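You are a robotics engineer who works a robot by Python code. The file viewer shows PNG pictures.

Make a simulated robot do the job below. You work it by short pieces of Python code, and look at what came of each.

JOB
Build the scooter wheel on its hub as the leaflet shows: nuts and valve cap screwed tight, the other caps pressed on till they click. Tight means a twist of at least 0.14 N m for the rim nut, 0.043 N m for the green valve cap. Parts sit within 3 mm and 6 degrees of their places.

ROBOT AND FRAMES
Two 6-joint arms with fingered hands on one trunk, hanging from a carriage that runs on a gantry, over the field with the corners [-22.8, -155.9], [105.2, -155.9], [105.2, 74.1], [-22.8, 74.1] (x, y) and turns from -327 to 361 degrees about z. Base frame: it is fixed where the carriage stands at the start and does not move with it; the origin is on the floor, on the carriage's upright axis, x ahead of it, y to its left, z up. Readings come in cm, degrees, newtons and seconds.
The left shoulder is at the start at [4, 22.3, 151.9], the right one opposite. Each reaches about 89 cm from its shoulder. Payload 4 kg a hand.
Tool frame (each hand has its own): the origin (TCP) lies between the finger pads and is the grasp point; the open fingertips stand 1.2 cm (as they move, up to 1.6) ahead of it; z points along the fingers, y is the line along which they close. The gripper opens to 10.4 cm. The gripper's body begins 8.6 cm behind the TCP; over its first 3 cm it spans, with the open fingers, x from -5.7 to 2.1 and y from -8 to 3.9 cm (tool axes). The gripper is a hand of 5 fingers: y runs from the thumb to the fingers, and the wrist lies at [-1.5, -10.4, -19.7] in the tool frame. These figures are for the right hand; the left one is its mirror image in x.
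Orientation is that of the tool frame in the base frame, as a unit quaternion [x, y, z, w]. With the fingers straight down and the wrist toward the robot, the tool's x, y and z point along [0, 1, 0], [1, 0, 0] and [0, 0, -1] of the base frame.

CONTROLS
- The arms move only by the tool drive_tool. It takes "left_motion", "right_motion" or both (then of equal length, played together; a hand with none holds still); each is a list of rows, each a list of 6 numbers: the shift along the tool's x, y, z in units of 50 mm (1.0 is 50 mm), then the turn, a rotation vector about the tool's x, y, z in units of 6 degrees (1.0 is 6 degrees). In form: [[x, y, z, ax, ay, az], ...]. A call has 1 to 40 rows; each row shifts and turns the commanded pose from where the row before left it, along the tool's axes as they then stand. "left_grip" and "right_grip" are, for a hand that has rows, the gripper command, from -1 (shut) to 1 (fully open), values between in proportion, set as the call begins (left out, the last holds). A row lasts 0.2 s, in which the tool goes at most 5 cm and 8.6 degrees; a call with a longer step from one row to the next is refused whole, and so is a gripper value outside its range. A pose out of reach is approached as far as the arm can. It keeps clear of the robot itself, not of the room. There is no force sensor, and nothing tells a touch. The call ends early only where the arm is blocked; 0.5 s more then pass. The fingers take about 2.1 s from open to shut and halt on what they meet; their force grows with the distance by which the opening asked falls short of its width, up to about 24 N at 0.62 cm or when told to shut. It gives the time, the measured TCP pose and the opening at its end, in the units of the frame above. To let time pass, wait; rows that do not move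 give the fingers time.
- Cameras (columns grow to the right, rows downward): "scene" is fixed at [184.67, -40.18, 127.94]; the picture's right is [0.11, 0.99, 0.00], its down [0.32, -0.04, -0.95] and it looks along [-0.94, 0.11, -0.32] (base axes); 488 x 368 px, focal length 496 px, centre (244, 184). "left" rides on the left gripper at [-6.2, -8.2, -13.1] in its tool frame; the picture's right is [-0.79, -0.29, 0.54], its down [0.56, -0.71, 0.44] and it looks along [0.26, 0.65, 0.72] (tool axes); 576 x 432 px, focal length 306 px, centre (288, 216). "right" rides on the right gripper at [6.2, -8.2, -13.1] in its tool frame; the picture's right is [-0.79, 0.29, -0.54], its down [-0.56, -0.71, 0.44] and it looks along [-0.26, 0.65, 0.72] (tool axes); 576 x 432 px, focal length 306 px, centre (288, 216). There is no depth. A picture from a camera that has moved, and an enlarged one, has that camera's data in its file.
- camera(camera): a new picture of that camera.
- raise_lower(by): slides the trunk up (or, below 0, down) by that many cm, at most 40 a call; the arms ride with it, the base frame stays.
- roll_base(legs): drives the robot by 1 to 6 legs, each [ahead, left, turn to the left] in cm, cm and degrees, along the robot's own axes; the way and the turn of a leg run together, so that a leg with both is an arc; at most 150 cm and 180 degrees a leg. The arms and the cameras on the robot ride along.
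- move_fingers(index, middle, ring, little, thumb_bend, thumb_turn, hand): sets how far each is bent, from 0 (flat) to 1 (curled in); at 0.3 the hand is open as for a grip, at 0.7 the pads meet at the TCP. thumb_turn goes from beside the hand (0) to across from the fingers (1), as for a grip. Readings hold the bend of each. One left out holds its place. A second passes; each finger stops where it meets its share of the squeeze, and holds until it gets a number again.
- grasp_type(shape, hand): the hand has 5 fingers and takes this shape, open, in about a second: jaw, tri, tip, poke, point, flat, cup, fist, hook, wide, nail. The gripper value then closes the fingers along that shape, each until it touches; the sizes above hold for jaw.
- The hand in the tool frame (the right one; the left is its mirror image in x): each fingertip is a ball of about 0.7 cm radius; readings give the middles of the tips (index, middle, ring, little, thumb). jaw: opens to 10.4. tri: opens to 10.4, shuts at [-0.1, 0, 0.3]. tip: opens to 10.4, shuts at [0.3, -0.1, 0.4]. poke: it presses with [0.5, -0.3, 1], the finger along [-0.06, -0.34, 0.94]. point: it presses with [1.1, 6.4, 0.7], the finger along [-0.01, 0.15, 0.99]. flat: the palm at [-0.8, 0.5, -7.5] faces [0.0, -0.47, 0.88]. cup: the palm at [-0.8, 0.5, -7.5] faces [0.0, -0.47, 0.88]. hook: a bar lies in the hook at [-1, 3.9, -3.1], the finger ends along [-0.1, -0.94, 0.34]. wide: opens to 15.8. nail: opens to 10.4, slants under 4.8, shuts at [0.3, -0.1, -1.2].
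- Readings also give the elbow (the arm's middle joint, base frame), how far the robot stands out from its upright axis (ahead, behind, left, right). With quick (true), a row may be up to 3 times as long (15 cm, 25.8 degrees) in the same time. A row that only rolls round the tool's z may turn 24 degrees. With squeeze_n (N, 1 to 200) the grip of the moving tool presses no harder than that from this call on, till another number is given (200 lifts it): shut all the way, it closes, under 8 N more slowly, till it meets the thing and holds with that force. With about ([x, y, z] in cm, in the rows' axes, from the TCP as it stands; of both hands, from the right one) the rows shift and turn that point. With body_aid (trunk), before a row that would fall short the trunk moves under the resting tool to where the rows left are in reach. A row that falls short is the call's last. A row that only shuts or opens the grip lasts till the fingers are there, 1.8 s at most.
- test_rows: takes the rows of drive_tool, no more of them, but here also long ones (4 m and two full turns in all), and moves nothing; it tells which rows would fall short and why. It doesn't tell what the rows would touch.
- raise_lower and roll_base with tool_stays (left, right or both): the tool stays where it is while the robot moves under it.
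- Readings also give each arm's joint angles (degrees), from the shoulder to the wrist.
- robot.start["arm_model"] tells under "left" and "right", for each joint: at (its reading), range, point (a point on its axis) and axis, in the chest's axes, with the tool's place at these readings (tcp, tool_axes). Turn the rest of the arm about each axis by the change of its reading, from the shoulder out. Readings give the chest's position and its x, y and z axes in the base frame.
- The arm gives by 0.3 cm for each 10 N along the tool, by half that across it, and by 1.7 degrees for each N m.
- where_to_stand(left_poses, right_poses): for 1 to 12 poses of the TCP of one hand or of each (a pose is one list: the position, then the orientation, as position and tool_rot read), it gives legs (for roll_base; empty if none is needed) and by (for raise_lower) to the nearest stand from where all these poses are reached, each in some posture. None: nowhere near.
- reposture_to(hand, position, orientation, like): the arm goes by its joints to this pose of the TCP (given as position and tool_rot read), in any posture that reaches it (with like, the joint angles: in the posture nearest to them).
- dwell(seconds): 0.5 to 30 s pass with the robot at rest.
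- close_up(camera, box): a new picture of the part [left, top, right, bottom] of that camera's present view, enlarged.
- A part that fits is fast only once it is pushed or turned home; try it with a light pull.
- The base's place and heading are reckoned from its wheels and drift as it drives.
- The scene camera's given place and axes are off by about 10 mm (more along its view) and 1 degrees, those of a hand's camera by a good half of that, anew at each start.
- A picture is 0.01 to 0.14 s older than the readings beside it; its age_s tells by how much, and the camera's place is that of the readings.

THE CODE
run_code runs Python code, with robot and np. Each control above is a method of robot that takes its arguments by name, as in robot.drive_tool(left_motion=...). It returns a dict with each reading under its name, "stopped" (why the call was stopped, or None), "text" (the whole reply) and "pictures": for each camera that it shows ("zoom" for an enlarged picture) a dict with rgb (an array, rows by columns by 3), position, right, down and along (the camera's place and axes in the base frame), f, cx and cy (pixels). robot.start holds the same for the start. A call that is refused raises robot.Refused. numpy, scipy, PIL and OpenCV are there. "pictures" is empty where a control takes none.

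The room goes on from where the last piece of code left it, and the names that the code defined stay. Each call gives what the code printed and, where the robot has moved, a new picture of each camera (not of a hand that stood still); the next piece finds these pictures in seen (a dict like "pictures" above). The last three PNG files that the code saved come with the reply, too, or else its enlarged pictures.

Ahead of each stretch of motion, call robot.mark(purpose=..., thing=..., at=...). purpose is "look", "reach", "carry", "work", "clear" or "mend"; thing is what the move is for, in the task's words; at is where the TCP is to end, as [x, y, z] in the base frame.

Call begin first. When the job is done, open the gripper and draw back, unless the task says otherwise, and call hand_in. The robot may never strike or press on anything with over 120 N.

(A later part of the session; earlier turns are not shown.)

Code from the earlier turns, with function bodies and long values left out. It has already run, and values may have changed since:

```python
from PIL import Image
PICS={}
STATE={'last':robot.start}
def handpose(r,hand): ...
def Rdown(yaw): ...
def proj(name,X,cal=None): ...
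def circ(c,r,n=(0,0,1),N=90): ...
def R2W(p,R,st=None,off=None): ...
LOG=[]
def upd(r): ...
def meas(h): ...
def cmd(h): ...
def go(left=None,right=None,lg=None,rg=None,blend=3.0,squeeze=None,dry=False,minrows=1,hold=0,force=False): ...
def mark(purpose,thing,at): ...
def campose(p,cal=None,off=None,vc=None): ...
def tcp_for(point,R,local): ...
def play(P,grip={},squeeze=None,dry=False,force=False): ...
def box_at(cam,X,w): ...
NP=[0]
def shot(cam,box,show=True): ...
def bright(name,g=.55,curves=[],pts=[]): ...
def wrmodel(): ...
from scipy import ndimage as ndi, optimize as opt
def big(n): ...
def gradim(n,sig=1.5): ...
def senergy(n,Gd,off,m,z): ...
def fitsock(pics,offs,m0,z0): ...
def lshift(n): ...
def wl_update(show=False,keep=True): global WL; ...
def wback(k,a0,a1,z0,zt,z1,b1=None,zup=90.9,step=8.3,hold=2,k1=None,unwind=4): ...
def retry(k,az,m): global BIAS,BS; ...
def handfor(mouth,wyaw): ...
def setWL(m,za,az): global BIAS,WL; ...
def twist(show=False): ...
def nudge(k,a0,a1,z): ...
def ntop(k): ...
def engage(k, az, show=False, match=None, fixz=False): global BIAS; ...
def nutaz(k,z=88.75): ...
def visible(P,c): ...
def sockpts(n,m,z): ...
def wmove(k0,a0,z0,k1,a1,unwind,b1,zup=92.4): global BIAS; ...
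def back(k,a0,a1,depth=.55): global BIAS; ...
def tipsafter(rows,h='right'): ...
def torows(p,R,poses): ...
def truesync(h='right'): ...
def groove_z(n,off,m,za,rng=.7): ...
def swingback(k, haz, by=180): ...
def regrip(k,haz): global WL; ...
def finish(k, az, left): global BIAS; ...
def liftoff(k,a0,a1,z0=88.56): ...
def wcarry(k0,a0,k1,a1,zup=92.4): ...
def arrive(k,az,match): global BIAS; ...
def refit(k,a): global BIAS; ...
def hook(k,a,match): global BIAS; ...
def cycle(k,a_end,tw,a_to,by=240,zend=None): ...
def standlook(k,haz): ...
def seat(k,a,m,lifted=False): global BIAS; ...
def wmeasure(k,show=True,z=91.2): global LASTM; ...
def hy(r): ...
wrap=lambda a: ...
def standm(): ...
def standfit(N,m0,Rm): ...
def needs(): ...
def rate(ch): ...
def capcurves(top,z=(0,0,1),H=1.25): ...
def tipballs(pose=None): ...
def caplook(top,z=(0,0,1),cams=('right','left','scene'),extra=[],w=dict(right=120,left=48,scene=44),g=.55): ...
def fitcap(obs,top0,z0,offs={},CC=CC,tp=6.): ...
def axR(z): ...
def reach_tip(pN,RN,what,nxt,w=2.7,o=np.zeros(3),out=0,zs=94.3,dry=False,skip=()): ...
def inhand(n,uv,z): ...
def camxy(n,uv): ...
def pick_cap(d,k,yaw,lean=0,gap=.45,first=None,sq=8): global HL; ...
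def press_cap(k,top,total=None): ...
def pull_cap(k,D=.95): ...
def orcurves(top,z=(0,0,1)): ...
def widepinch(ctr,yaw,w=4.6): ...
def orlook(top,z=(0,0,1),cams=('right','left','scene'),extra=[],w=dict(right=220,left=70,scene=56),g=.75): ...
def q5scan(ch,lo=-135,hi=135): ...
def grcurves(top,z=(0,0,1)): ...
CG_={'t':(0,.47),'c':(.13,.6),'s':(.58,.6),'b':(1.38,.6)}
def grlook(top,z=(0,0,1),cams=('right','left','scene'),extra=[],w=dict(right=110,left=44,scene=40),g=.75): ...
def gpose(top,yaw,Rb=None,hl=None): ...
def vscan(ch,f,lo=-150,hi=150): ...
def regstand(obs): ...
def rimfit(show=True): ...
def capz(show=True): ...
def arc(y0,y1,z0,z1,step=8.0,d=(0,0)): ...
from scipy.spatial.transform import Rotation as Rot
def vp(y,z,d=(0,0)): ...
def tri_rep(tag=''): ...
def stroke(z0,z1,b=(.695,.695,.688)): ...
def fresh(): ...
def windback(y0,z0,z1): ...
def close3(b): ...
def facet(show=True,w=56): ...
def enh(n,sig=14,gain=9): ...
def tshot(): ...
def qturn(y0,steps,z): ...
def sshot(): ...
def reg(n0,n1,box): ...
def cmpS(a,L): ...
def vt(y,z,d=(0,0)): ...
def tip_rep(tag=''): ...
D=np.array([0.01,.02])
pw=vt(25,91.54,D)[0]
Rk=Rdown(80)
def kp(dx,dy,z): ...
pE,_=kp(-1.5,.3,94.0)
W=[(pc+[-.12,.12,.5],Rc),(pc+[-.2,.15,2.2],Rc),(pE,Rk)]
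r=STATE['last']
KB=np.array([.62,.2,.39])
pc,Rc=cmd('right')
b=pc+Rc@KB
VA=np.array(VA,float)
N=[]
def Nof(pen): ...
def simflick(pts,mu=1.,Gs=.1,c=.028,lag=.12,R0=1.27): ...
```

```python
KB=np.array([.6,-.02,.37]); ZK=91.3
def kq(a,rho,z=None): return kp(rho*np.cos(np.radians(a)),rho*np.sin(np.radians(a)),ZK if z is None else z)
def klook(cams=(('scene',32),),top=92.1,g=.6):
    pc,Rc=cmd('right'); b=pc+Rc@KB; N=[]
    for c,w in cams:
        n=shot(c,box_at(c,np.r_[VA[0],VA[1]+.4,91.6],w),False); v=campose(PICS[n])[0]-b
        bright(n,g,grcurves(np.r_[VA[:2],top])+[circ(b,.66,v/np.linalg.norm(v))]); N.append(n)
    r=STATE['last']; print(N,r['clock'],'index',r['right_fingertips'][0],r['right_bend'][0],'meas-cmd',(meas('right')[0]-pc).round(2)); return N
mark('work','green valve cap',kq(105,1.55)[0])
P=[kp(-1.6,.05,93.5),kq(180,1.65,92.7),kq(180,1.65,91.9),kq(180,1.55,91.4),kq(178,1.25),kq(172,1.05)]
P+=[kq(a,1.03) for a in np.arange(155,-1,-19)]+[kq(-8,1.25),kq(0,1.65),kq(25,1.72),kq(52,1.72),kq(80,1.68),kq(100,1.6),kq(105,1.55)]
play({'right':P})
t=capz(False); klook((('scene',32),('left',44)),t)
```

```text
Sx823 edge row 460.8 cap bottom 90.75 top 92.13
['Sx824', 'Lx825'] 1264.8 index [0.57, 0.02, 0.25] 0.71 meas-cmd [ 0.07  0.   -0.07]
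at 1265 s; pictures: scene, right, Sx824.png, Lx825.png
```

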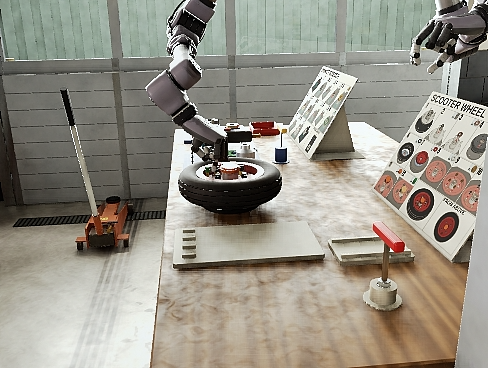

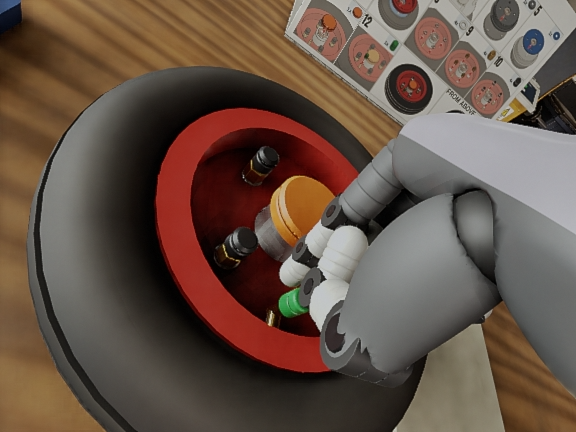

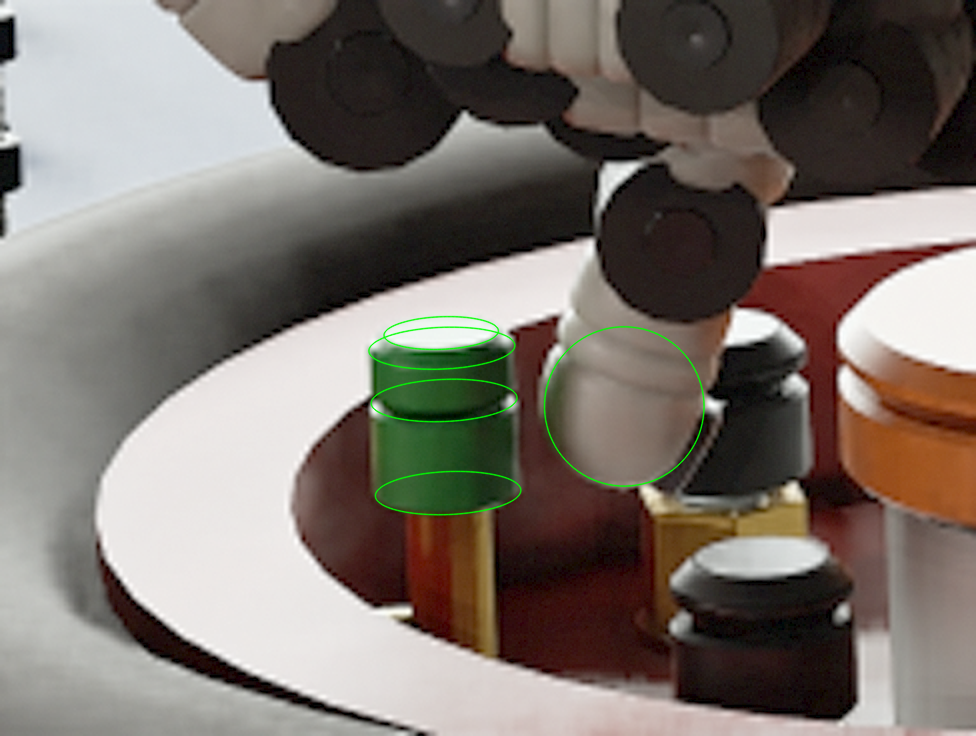

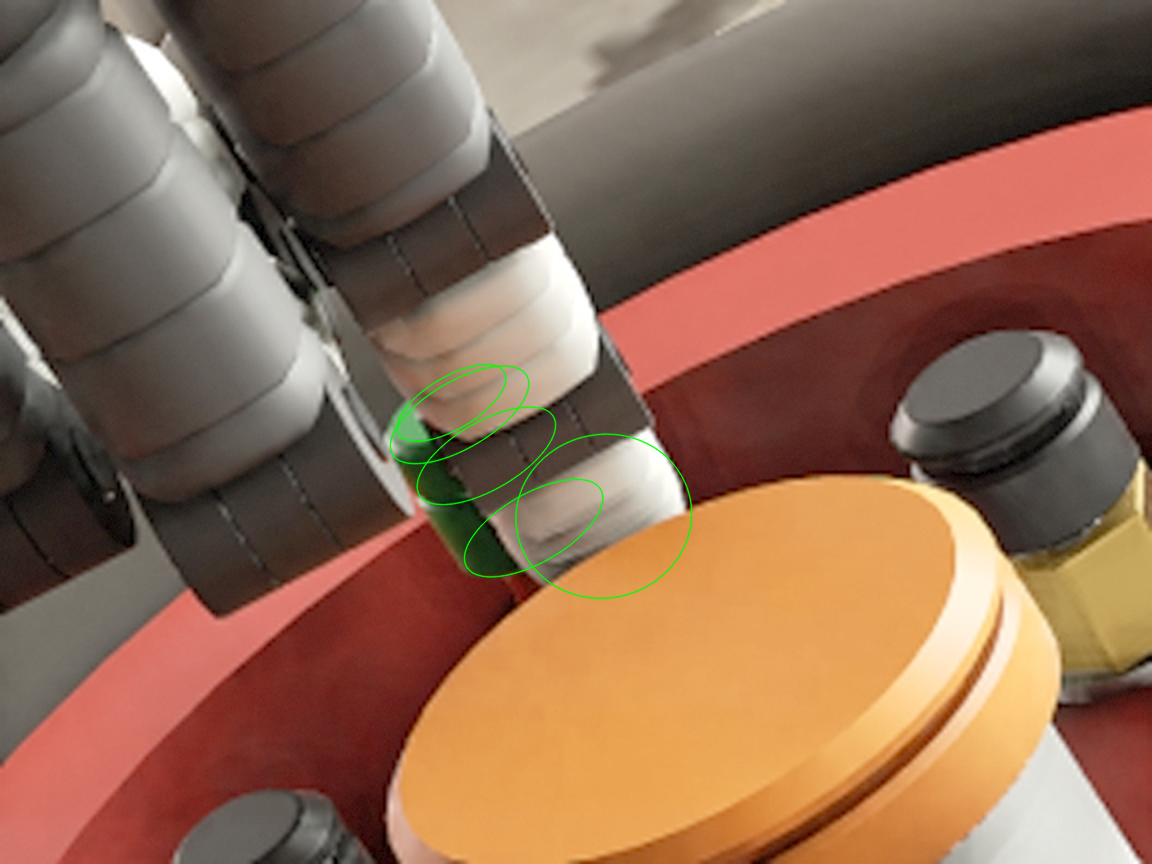

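```python
def elbow(n):
    im=big(n).astype(float).min(2); sub=im[530:552,452:473]; prof=sub.mean(1); prof=prof-np.median(im[522:530,452:473]); 
    return prof
def refrow(n):
    # upper edge of the valve's bright elbow pipe, and the far and near inner edges of the flange
    im=big(n).astype(float).min(2)
    def edge(cols,r0,r1):
        s=im[r0:r1,cols[0]:cols[1]].mean(1); g=np.abs(np.gradient(ndi.gaussian_filter1d(s,1.))); i=g.argmax(); lo,hi=max(0,i-4),i+5; w=g[lo:hi]**2; return r0+(w*np.arange(lo,lo+len(w))).sum()/w.sum()
    return round(edge((460,470),526,543),2),round(edge((900,960),610,650),2),round(edge((620,640),590,630),2)
for n in('Sx723','Sx747','Sx761','Sx770','Sx774','Sx778','Sx803','Sx814','Sx818','Sx823'): print(n,refrow(n))
ims=[big(n)[430:590,440:570] for n in('Sx774','Sx803','Sx818','Sx823')]
row=np.hstack([np.clip(255*(i/255.)**.6,0,255).astype(np.uint8) for i in ims])
Image.fromarray(row).resize((row.shape[1]*2,row.shape[0]*2),Image.LANCZOS).save('rowS.png')
```

```text
Sx723 (np.float64(536.03), np.float64(633.88), np.float64(598.78))
Sx747 (np.float64(535.79), np.float64(633.92), np.float64(598.94))
Sx761 (np.float64(535.79), np.float64(633.99), np.float64(599.07))
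Sx770 (np.float64(535.79), np.float64(634.04), np.float64(599.82))
Sx774 (np.float64(535.81), np.float64(634.1), np.float64(599.81))
Sx778 (np.float64(535.76), np.float64(634.18), np.float64(599.83))
Sx803 (np.float64(535.79), np.float64(633.94), np.float64(599.24))
Sx814 (np.float64(536.32), np.float64(634.6), np.float64(601.31))
Sx818 (np.float64(536.34), np.float64(634.59), np.float64(601.17))
Sx823 (np.float64(535.86), np.float64(634.29), np.float64(601.17))
at 1265 s; pictures: rowS.png
```

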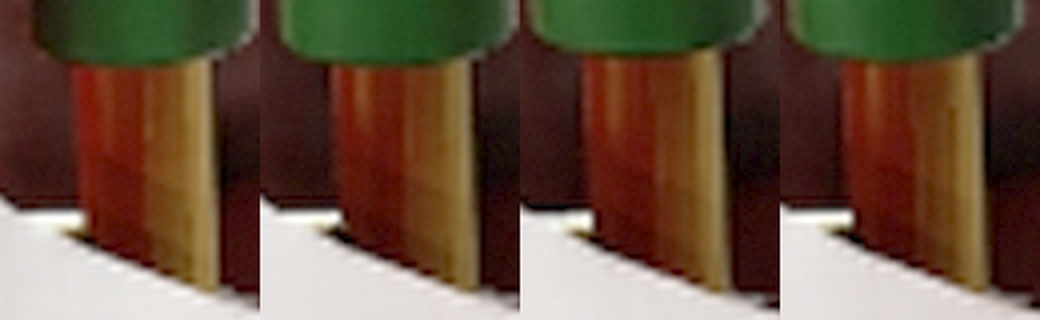

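```python
def caprel(tag=''):
    t=capz(False); n='Sx%d'%NP[0]; e=refrow(n); print(tag,'elbow',e[0],'cap over its seat (px of 93/cm):',round((t-92.102)*93+(e[0]-535.8),2)); return t
mark('work','green valve cap',kp(2.4,.6,ZK)[0])
play({'right':[kq(105,r_) for r_ in(1.25,.95,.7,.55,.55)]})
klook((('scene',32),('right',110)),92.13); caprel()
```

```text
['Sx826', 'Rx827'] 1266.3 index [0.59, 0.26, 0.4] 0.71 meas-cmd [0.01 0.34 0.15]
Sx828 edge row 460.8 cap bottom 90.75 top 92.13
 elbow 535.82 cap over its seat (px of 93/cm): 2.63
at 1266 s; pictures: scene, right, Sx826.png, Rx827.png
```

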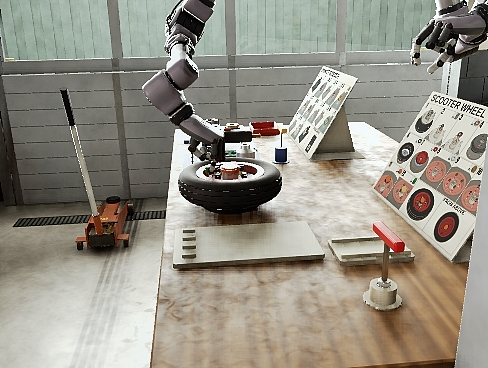

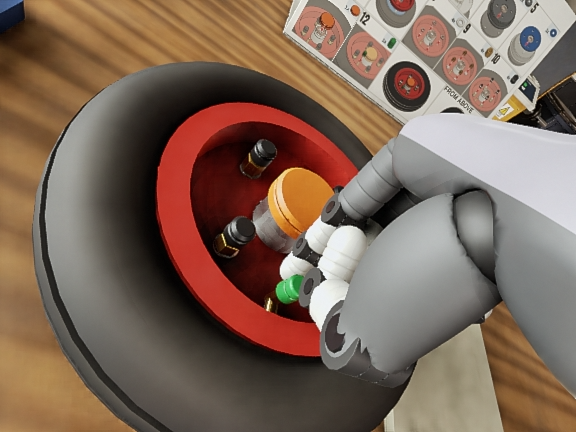

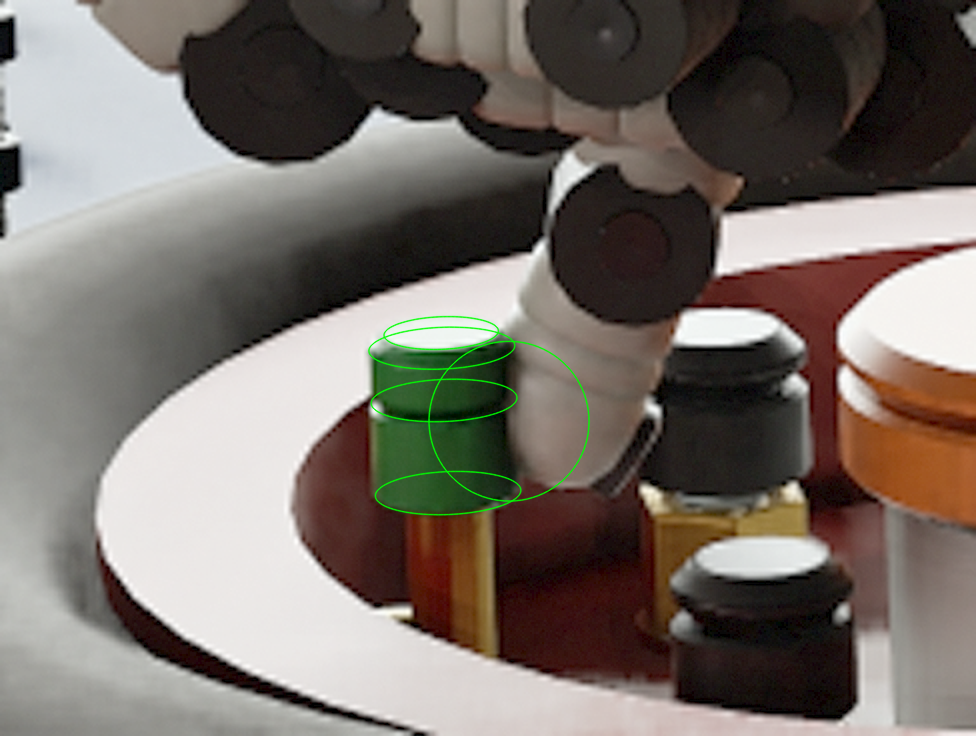

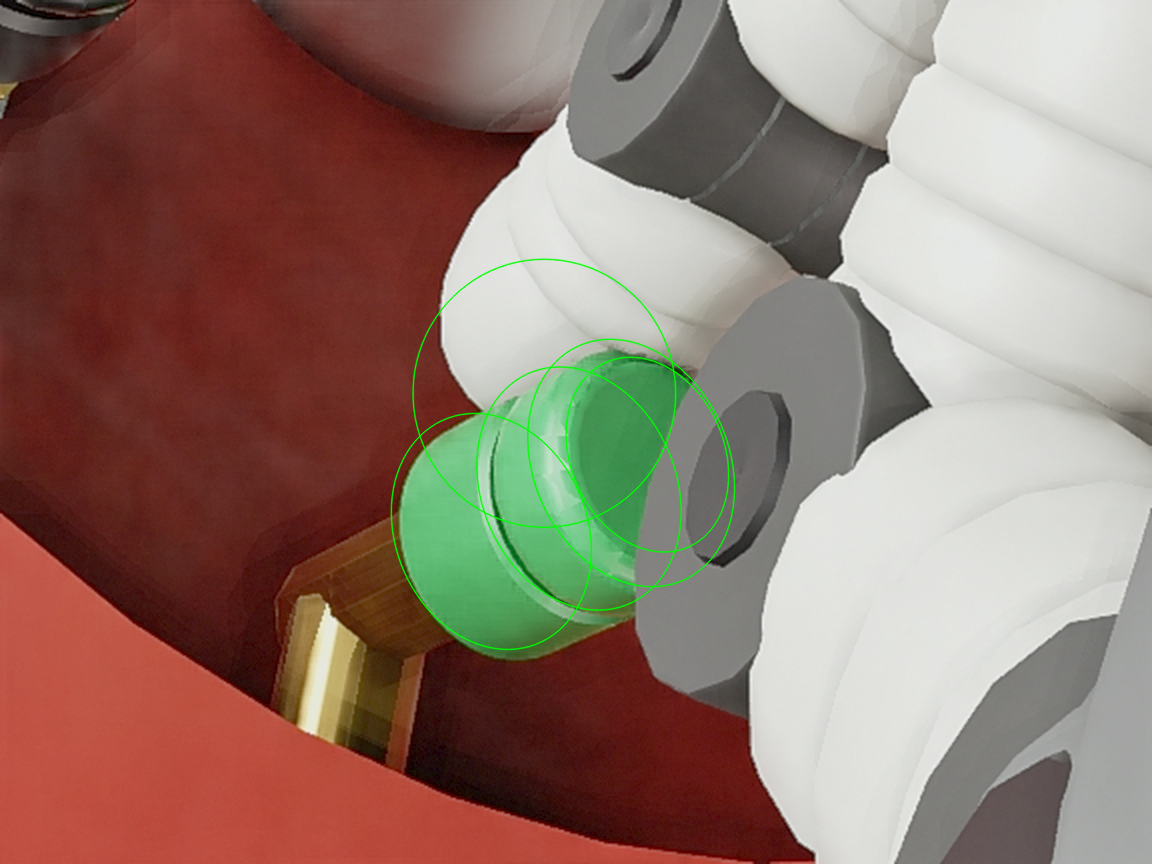

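```python
def flick(rc,pre=True):
    s=kq(105,rc); x0,y0=rc*np.cos(np.radians(105)),rc*np.sin(np.radians(105))
    P=([kq(105,1.15),kq(105,.75),s,s] if pre else [])+[kp(x0+2.45,y0,ZK),kp(x0+2.35,y0+.2,ZK),kp(1.8,1.0,ZK),kp(1.1,1.35,ZK),kp(.3,1.62,ZK),kq(102,1.58),kq(105,1.55)]
    play({'right':P})
flick(.55,False); caprel('flick 1'); FK=[shot('right',box_at('right',np.r_[VA[:2],91.6],60))]
klook((('scene',32),),92.1)
```

```text
Sx829 edge row 461.4 cap bottom 90.743 top 92.123
flick 1 elbow 535.81 cap over its seat (px of 93/cm): 1.93
['Sx831'] 1267.9 index [0.54, 0.06, 0.28] 0.71 meas-cmd [ 0.17 -0.04  0.07]
at 1268 s; pictures: scene, right, Rx830.png, Sx831.png
```

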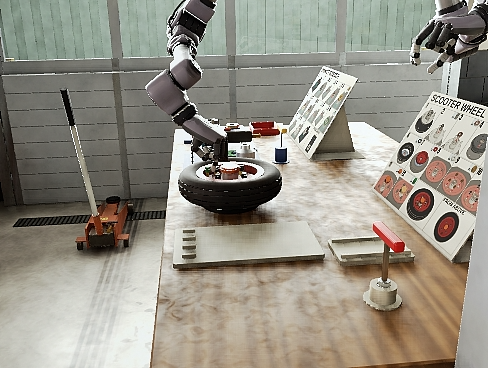

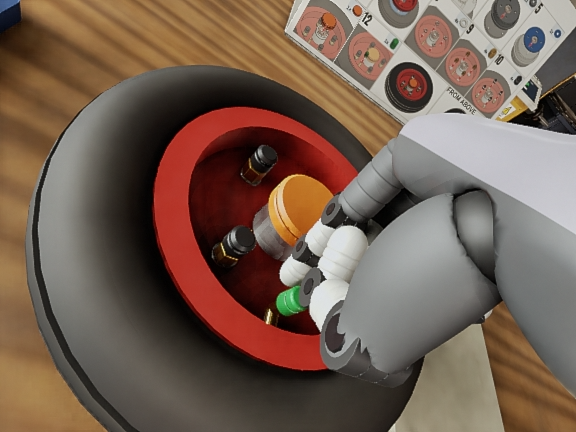

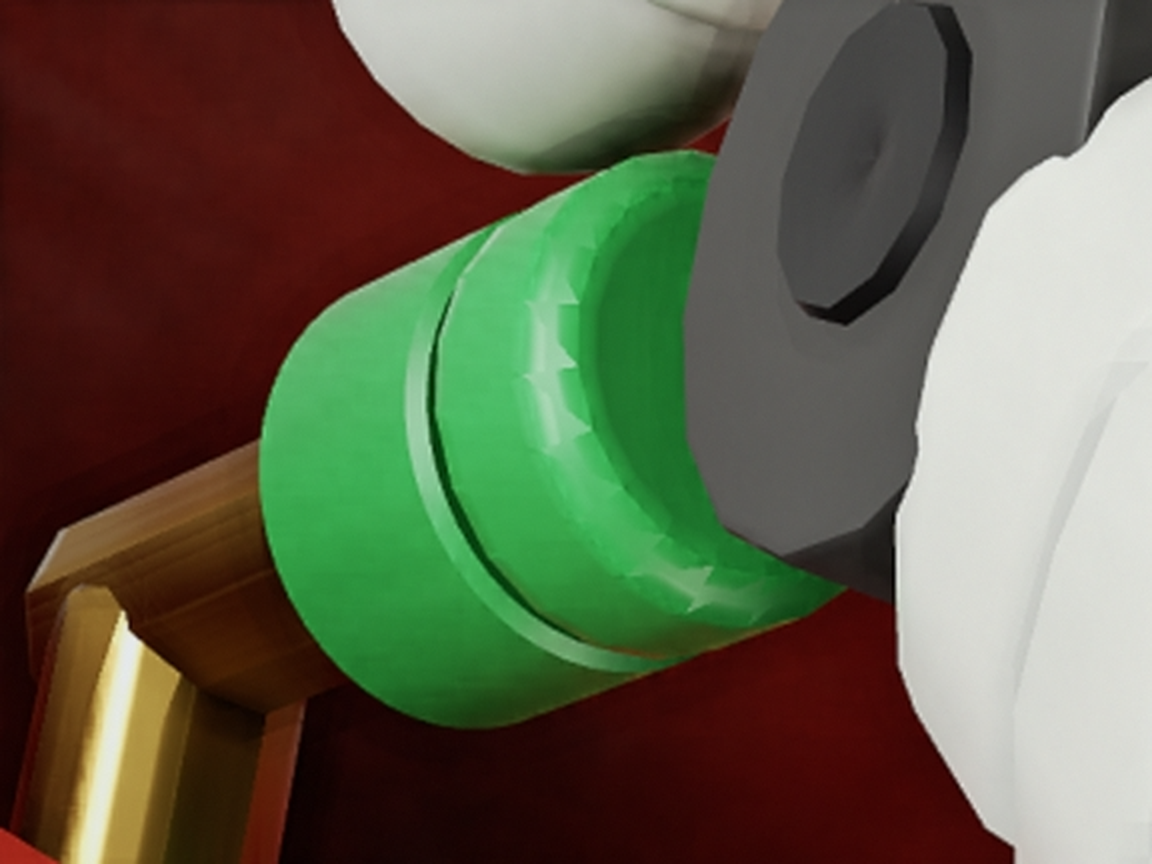

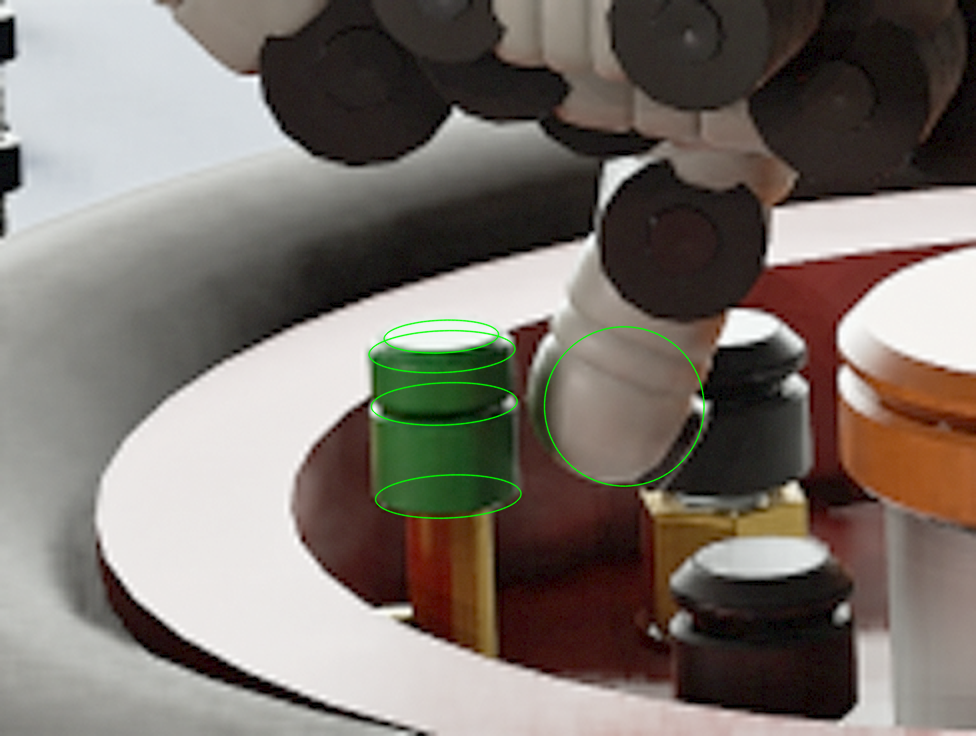

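```python
print(CG_)
def capfit(n,top,show=False):
    # cap's place in a hand-camera picture (x,y with z fixed), from the green region's outline and the groove
    im=big(n).astype(float); gr=(im[:,:,1]-im[:,:,0])/(im.sum(2)+30); gr=ndi.gaussian_filter(gr,1.5); lum=ndi.gaussian_filter(np.log(im[:,:,1]+10),1.5)
    c=campose(PICS[n])[0]; v=(c-top)[:2]; a0=np.arctan2(v[1],v[0])
    def pts(X,d,r,a): return X+np.c_[r*np.cos(a),r*np.sin(a),np.full(len(a),-d)]
    samp=lambda I,P:ndi.map_coordinates(I,(proj(n,P)-.5).T[::-1],order=1,mode='nearest')
    a=a0+np.radians(np.linspace(-80,80,41))
    def E(d):
        X=top+[d[0],d[1],0]
        e=(samp(gr,pts(X,1.33,.57,a))-samp(gr,pts(X,1.42,.62,a))).clip(0,.3).mean()
        for s in(-1,1):
            h=np.linspace(.75,1.3,10); t=a0+s*np.radians(87); e+=.5*(samp(gr,X+np.c_[np.full(10,.575*np.cos(t)),np.full(10,.575*np.sin(t)),-h])-samp(gr,X+np.c_[np.full(10,.625*np.cos(t)),np.full(10,.625*np.sin(t)),-h])).clip(0,.3).mean()
        return e
    g=np.arange(-.3,.301,.03); best=max((E((x,y)),x,y) for x in g for y in g); r=opt.minimize(lambda d:-E(d),best[1:],method='Nelder-Mead',options=dict(xatol=.001,initial_simplex=np.array(best[1:])+[[0,0],[.015,0],[0,.015]]))
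    X=top+[*r.x,0]
    A=a0+np.radians(np.arange(-75,75,.25)); S_=np.linspace(0,1,60)
    U=np.array([samp(np.log(im.mean(2)+10),pts(X,.0+.2*s,.47+.14*s,A)) for s in S_]); U=U-ndi.gaussian_filter1d(U,20,axis=1)
    if show: bright(n,.8,grcurves(X))
    return X,np.degrees(A),U
X,A,U=capfit(FK[0],np.r_[VA[:2],92.12],True); print(X)
for k in(16,20,22,24,26,28,32):
    z=(U*np.exp(-1j*k*np.radians(A))).mean(1); print(k,np.sqrt((abs(z)**2).mean()).round(4))
Image.fromarray(np.clip(128+U*1500,0,255).astype(np.uint8)).resize((1200,240)).save('U.png')
```

```text
{'t': (0, 0.47), 'c': (0.13, 0.6), 's': (0.58, 0.6), 'b': (1.38, 0.6)}
[ 65.88 -37.02  92.12]
16 0.0055
20 0.0119
22 0.0054
24 0.0068
26 0.0042
28 0.0042
32 0.0047
at 1268 s; pictures: Rx830.png, U.png
```

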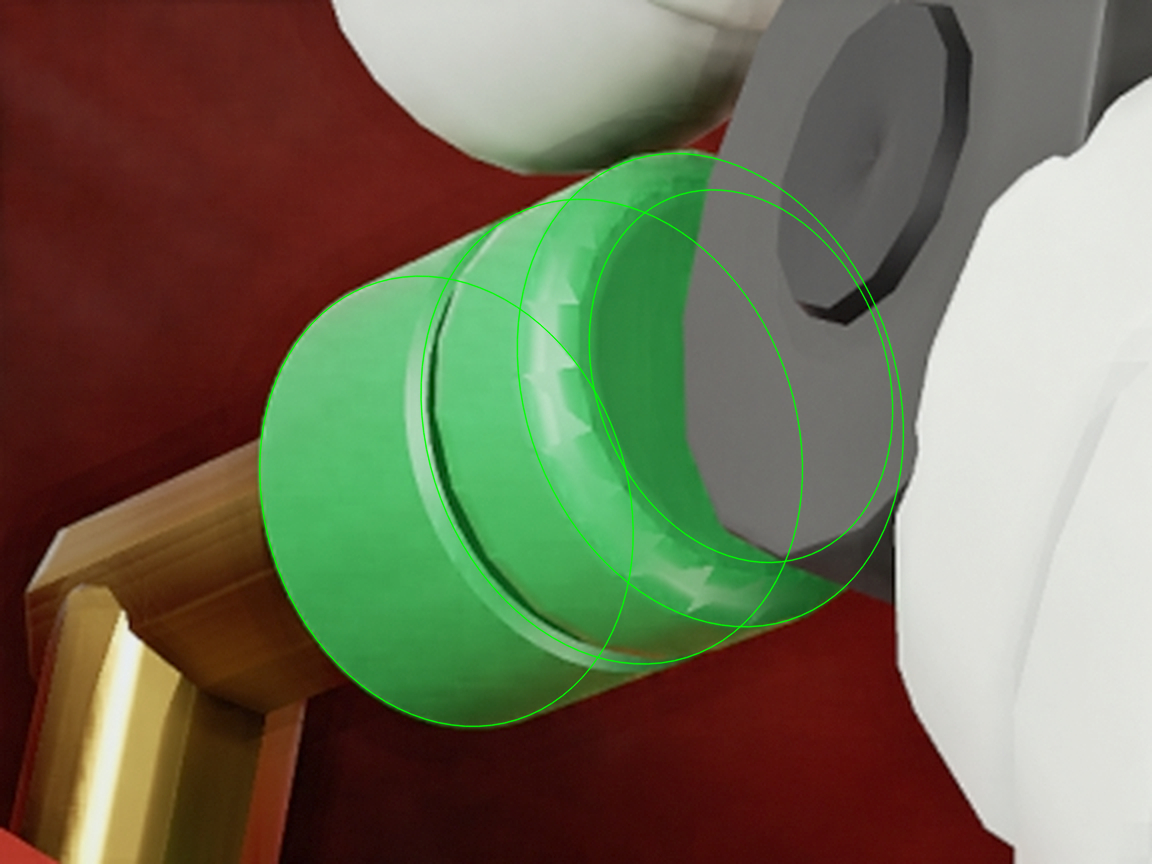

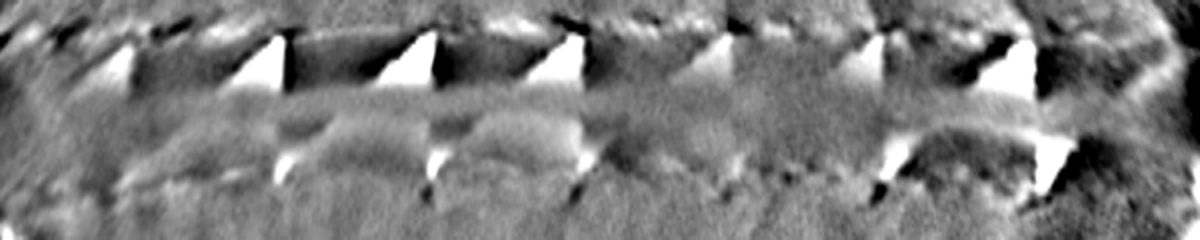

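```python
KL=[]
def kmeas(tag='',top=92.11,rel=True):
    n=shot('right',box_at('right',np.r_[VA[:2],91.6],60),False); X,A,U=capfit(n,np.r_[VA[:2],top])
    prof=U[9:20].mean(0); g=np.clip(-np.gradient(ndi.gaussian_filter1d(prof,1.5)),0,None)**2; g=g/(ndi.gaussian_filter1d(g,40)+1e-5); w=(abs(A-A.mean())<55)
    z=(g*w*np.exp(1j*20*np.radians(A))).sum()/(g*w).sum(); ph=np.degrees(np.angle(z))/20%18
    pm,Rm=meas('right'); pc,Rc=cmd('right'); real=(pm+Rm@KB)[:2]-(X[:2]-VA[:2]); dv=real-(pc+Rc@KB)[:2]
    h=None
    if rel:
        import io,contextlib
        with contextlib.redirect_stdout(io.StringIO()): t=capz(False)
        h=round((t-92.102)*93+(refrow('Sx%d'%NP[0])[0]-535.8),2)
    r=STATE['last']; KL.append((tag,ph,dv,h,n))
    print(tag,r['clock'],n,'facet phase %.1f (q %.2f)'%(ph,abs(z)),'hand-cmd',(dv-KB0).round(3),'index y',r['right_fingertips'][0][1],'height px',h)
    return ph,dv
KB0=np.zeros(2); ph,dv=kmeas('free'); KB0=dv.copy()
mark('work','green valve cap',kq(60,.55)[0])
play({'right':[kq(112,1.5),kq(120,1.2),kq(120,.8),kq(120,.55),kq(120,.55)]}); kmeas('120')
for a0_,a1_ in((120,114),(114,102),(102,84)):
    play({'right':[kq(a,.55) for a in np.linspace(a0_,a1_,3)[1:]]}); kmeas(str(a1_))
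klook((('scene',32),),92.1)
```

```text
free 1267.9 Rx832 facet phase 17.3 (q 0.82) hand-cmd [ 0.05 -0.01] index y 0.06 height px 1.94
120 1269.4 Rx834 facet phase 5.7 (q 0.37) hand-cmd [-0.7  0.2] index y 0.06 height px 0.01
114 1270.7 Rx836 facet phase 8.2 (q 0.39) hand-cmd [-0.76  0.12] index y 0.09 height px -0.29
102 1271.3 Rx838 facet phase 7.9 (q 0.44) hand-cmd [-0.85  0.1 ] index y 0.09 height px -0.09
84 1271.9 Rx840 facet phase 14.5 (q 0.47) hand-cmd [-0.84  0.2 ] index y 0.1 height px -0.2
['Sx842'] 1271.9 index [0.66, 0.1, 0.45] 0.71 meas-cmd [-0.65  0.22 -0.18]
at 1276 s; pictures: scene, right, Sx842.png
```

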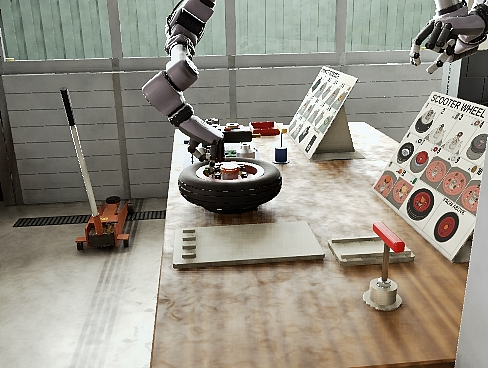

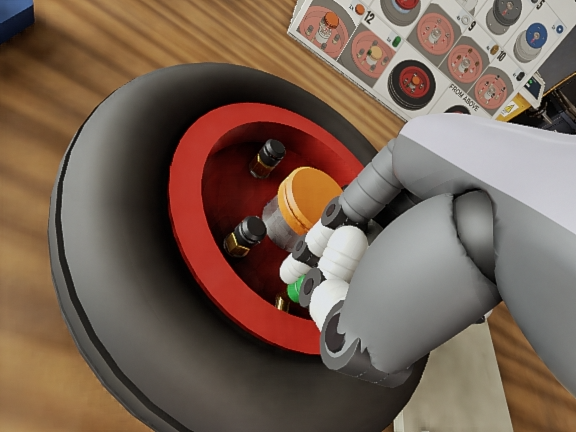

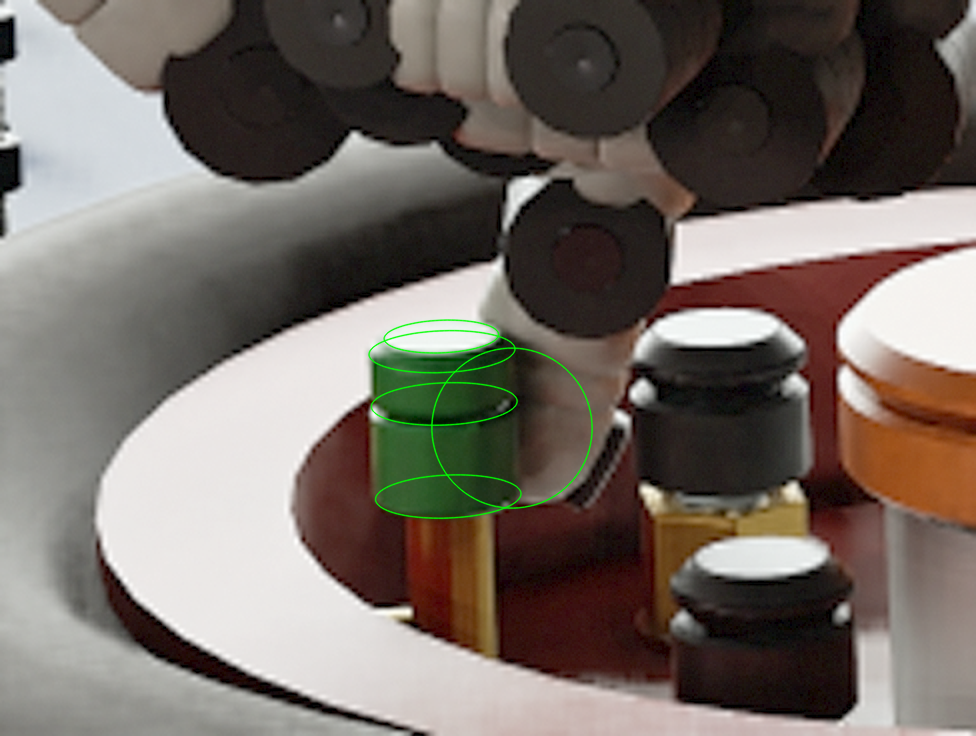

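```python
ims=[np.clip(255*(PICS[k[4]]['rgb']/255.)**.8,0,255).astype(np.uint8) for k in KL[1:5]]
Image.fromarray(np.vstack([np.hstack(ims[:2]),np.hstack(ims[2:])])).save('th.png')
for L in LOG[-8:]:
    p,R_=R2W(*handpose(L,'right')); print(L['clock'],(p+R_@KB-np.r_[VA[:2],0]).round(2),np.degrees(Rot.from_matrix(R_@Rk.T).as_rotvec()).round(2),L['right_fingertips'][0],L['right_joint angles'],L['chest position'])
klook((('left',44),),92.1)
```

```text
1259.9 [-1.59  0.46 93.91] [ 0.08 -0.35  0.19] [0.64, 0.23, 0.39] [-24.1, 43.0, 0.0, 102.9, 78.5, -68.7, -86.3] [40.9, 1.75, 151.97]
1264.8 [-0.33  1.5  91.23] [ 0.08 -0.35  0.19] [0.57, 0.02, 0.25] [-19.3, 35.9, 0.0, 97.3, 73.0, -72.4, -89.2] [40.9, 1.75, 151.97]
1266.3 [-0.13  0.87 91.45] [ 0.23 -0.02  0.06] [0.59, 0.26, 0.4] [-18.7, 36.8, 0.0, 96.4, 74.1, -72.6, -89.5] [40.89, 1.79, 151.98]
1267.9 [-0.24  1.46 91.37] [-0.12 -0.1   0.19] [0.54, 0.06, 0.28] [-19.1, 35.8, 0.0, 97.4, 72.6, -72.7, -88.9] [40.9, 1.75, 151.97]
1269.4 [-0.83  0.57 91.38] [0.14 0.33 0.19] [0.54, 0.06, 0.28] [-19.3, 37.3, 0.0, 96.7, 74.4, -72.4, -89.4] [40.82, 1.71, 152.02]
1270.7 [-0.81  0.64 91.37] [0.18 0.67 0.06] [0.55, 0.09, 0.35] [-18.9, 36.9, 0.0, 96.1, 74.1, -72.8, -89.6] [40.85, 1.72, 152.03]
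1271.3 [-0.79  0.65 91.33] [0.05 0.57 0.06] [0.55, 0.09, 0.35] [-18.8, 36.8, 0.0, 96.0, 74.0, -72.8, -89.6] [40.82, 1.73, 152.03]
1271.9 [-0.59  0.76 91.13] [0.18 0.67 0.06] [0.66, 0.1, 0.45] [-18.5, 36.6, 0.0, 95.8, 73.9, -73.1, -89.6] [40.8, 1.74, 152.03]
['Lx843'] 1271.9 index [0.66, 0.1, 0.45] 0.71 meas-cmd [-0.65  0.22 -0.18]
at 1279 s; pictures: th.png, Lx843.png
```

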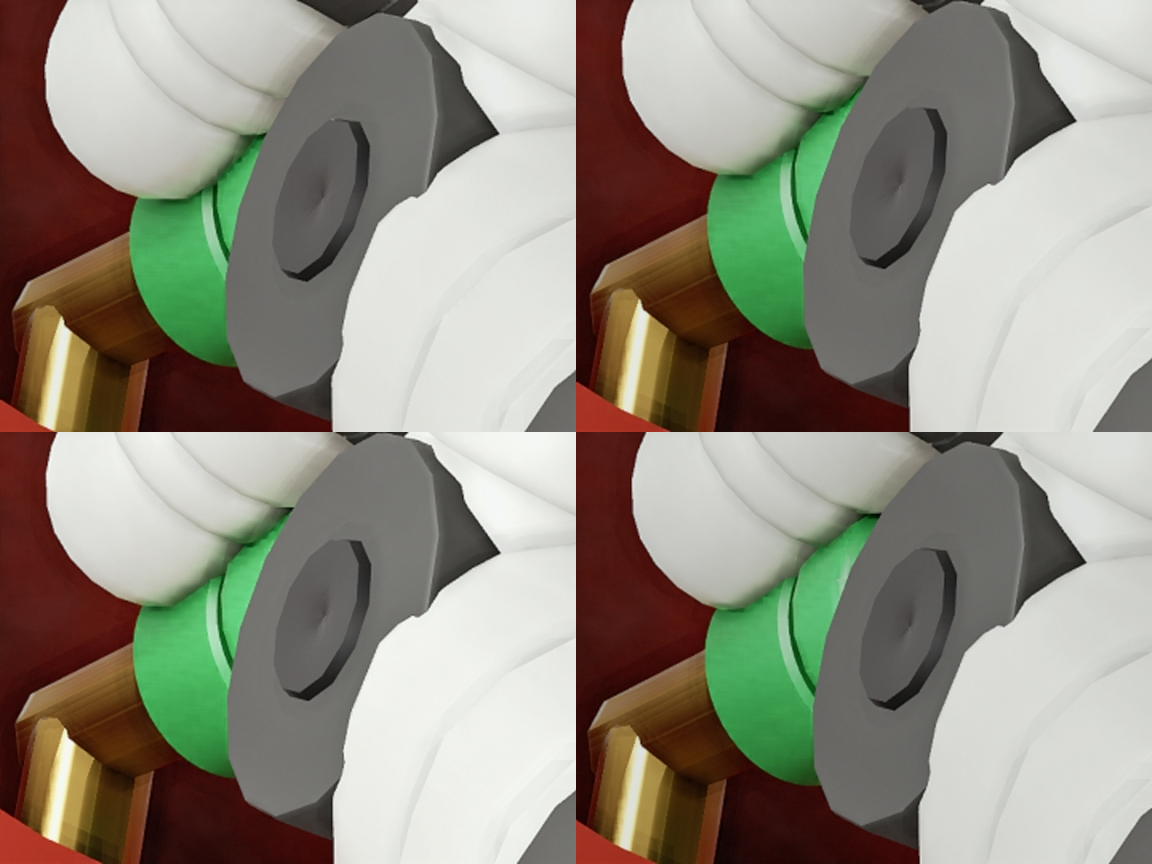

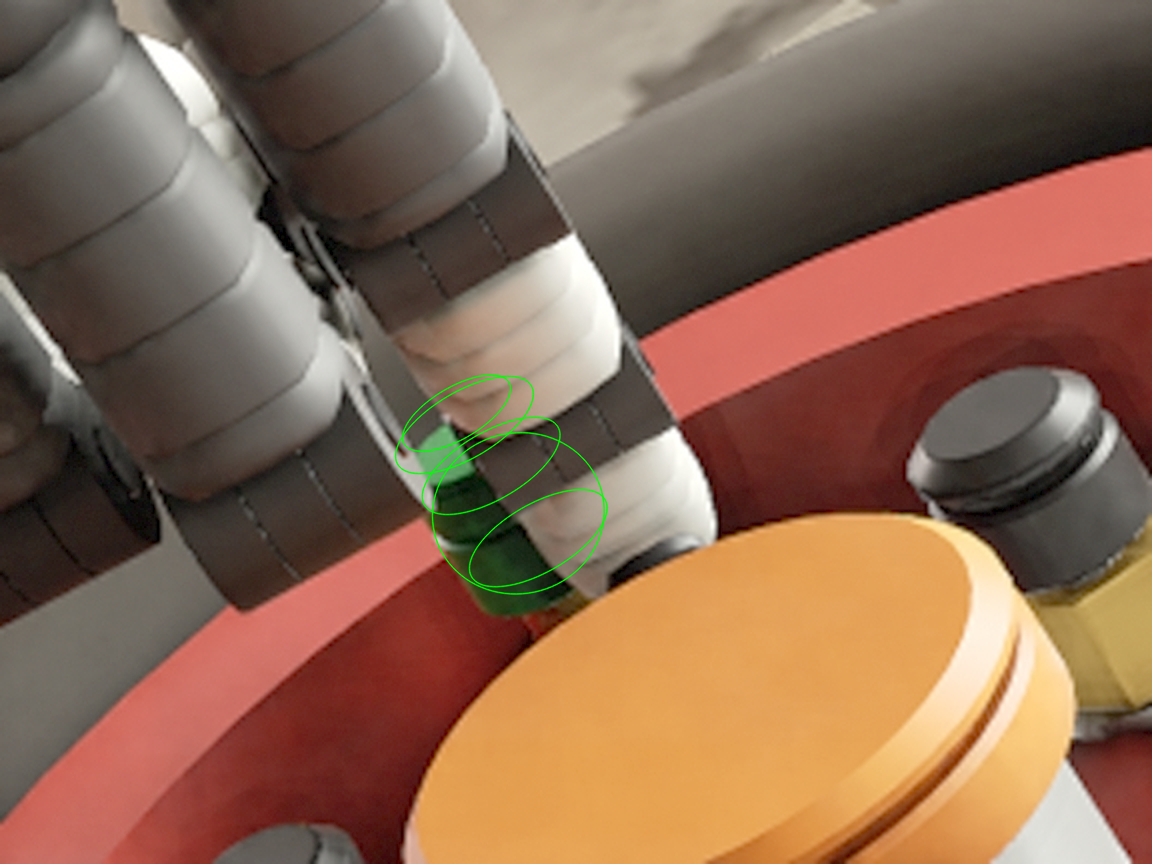

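```python
upd(robot.dwell(seconds=.5)); kmeas('still pressed')
play({'right':[kq(112,.75),kq(130,1.1),kq(130,1.5),kq(122,1.8),kq(108,1.8),kq(100,1.78)]}); kmeas('free')
capfit(KL[-1][4],np.r_[VA[:2],92.11],True); klook((('scene',32),),92.1)
```

```text
still pressed 1283.0 Rx844 facet phase 14.5 (q 0.35) hand-cmd [-0.83  0.21] index y 0.1 height px -0.5
free 1288.8 Rx846 facet phase 3.9 (q 0.92) hand-cmd [-0.19 -0.  ] index y 0.0 height px -0.41
['Sx848'] 1288.8 index [0.48, 0.0, 0.36] 0.71 meas-cmd [-0.05  0.05 -0.07]
at 1289 s; pictures: scene, right, Rx846.png, Sx848.png
```

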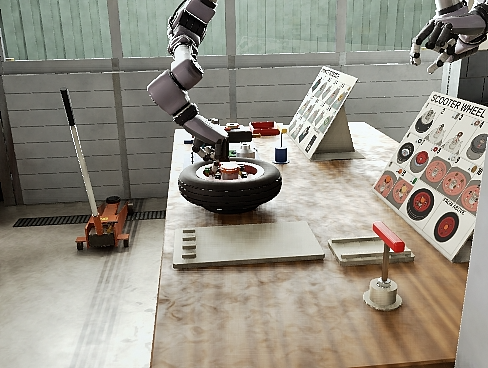

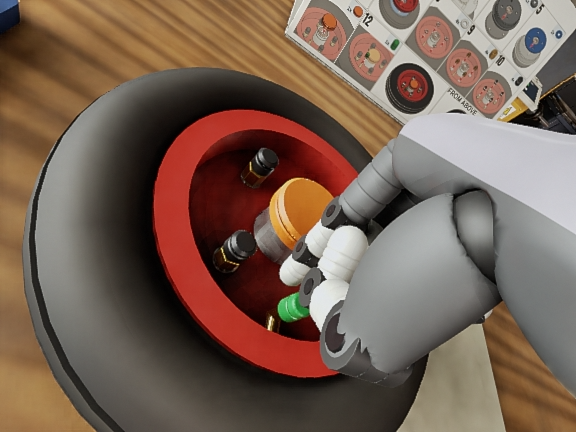

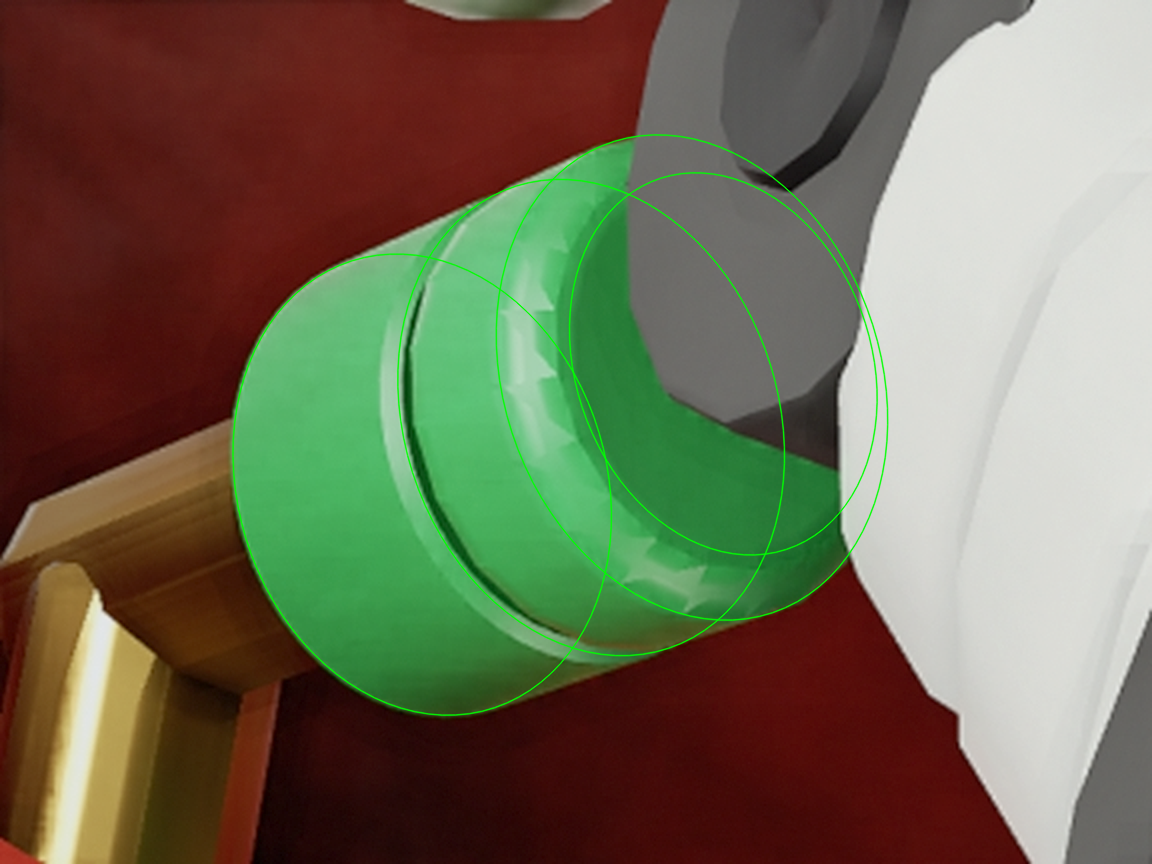

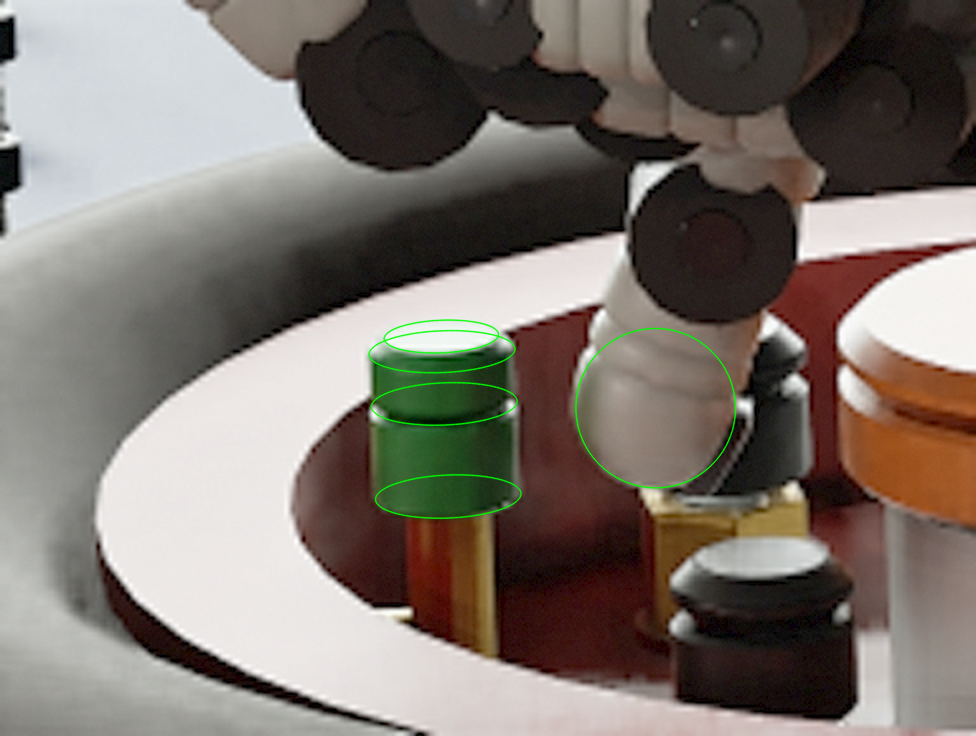

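```python
for n in('Sx803','Sx818','Sx823','Sx828','Sx829','Sx833','Sx835','Sx837','Sx839','Sx841','Sx845','Sx847'): print(n,[float(v) for v in refrow(n)])
def onz(n,uv,z):
    from scipy.optimize import least_squares
    return np.r_[least_squares(lambda xy:proj(n,np.r_[xy,z])-uv,VA[:2]).x,z]
def rect(n,top,z0=88.6,z1=92.3,res=200):
    # the picture laid on the upright plane through the fitted cap axis, facing the camera
    X,_,_=capfit(n,np.r_[VA[:2],top]); c=campose(PICS[n])[0]; v=(c-X)[:2]; v/=np.linalg.norm(v); s=np.array([-v[1],v[0]])
    S_,Z_=np.meshgrid(np.arange(-1.5,1.0,1/res),np.arange(z1,z0,-1/res)); P=np.stack([X[0]+S_*s[0],X[1]+S_*s[1],Z_],-1).reshape(-1,3)
    uv=proj(n,P)-.5; im=big(n); return np.stack([ndi.map_coordinates(im[:,:,k],uv.T[::-1],order=1).reshape(S_.shape) for k in range(3)],-1)
n1=shot('right',box_at('right',np.r_[VA[:2],90.9],84),False)
R_a,R_b,R_c=rect('Rx830',92.11),rect('Rx846',92.11),rect(n1,92.11)
Image.fromarray(np.clip(255*(np.hstack([R_a,R_b,R_c])/255.)**.7,0,255).astype(np.uint8)).save('rect.png')
```

```text
Sx803 [535.79, 633.94, 599.24]
Sx818 [536.34, 634.59, 601.17]
Sx823 [535.86, 634.29, 601.17]
Sx828 [535.82, 634.26, 601.1]
Sx829 [535.81, 634.22, 601.13]
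Sx833 [535.8, 634.23, 601.15]
Sx835 [535.78, 634.49, 601.27]
Sx837 [535.78, 634.63, 601.18]
Sx839 [535.81, 634.34, 601.02]
Sx841 [535.78, 634.36, 601.17]
Sx845 [535.9, 634.41, 601.29]
Sx847 [535.94, 634.77, 601.25]
at 1289 s; pictures: rect.png
```

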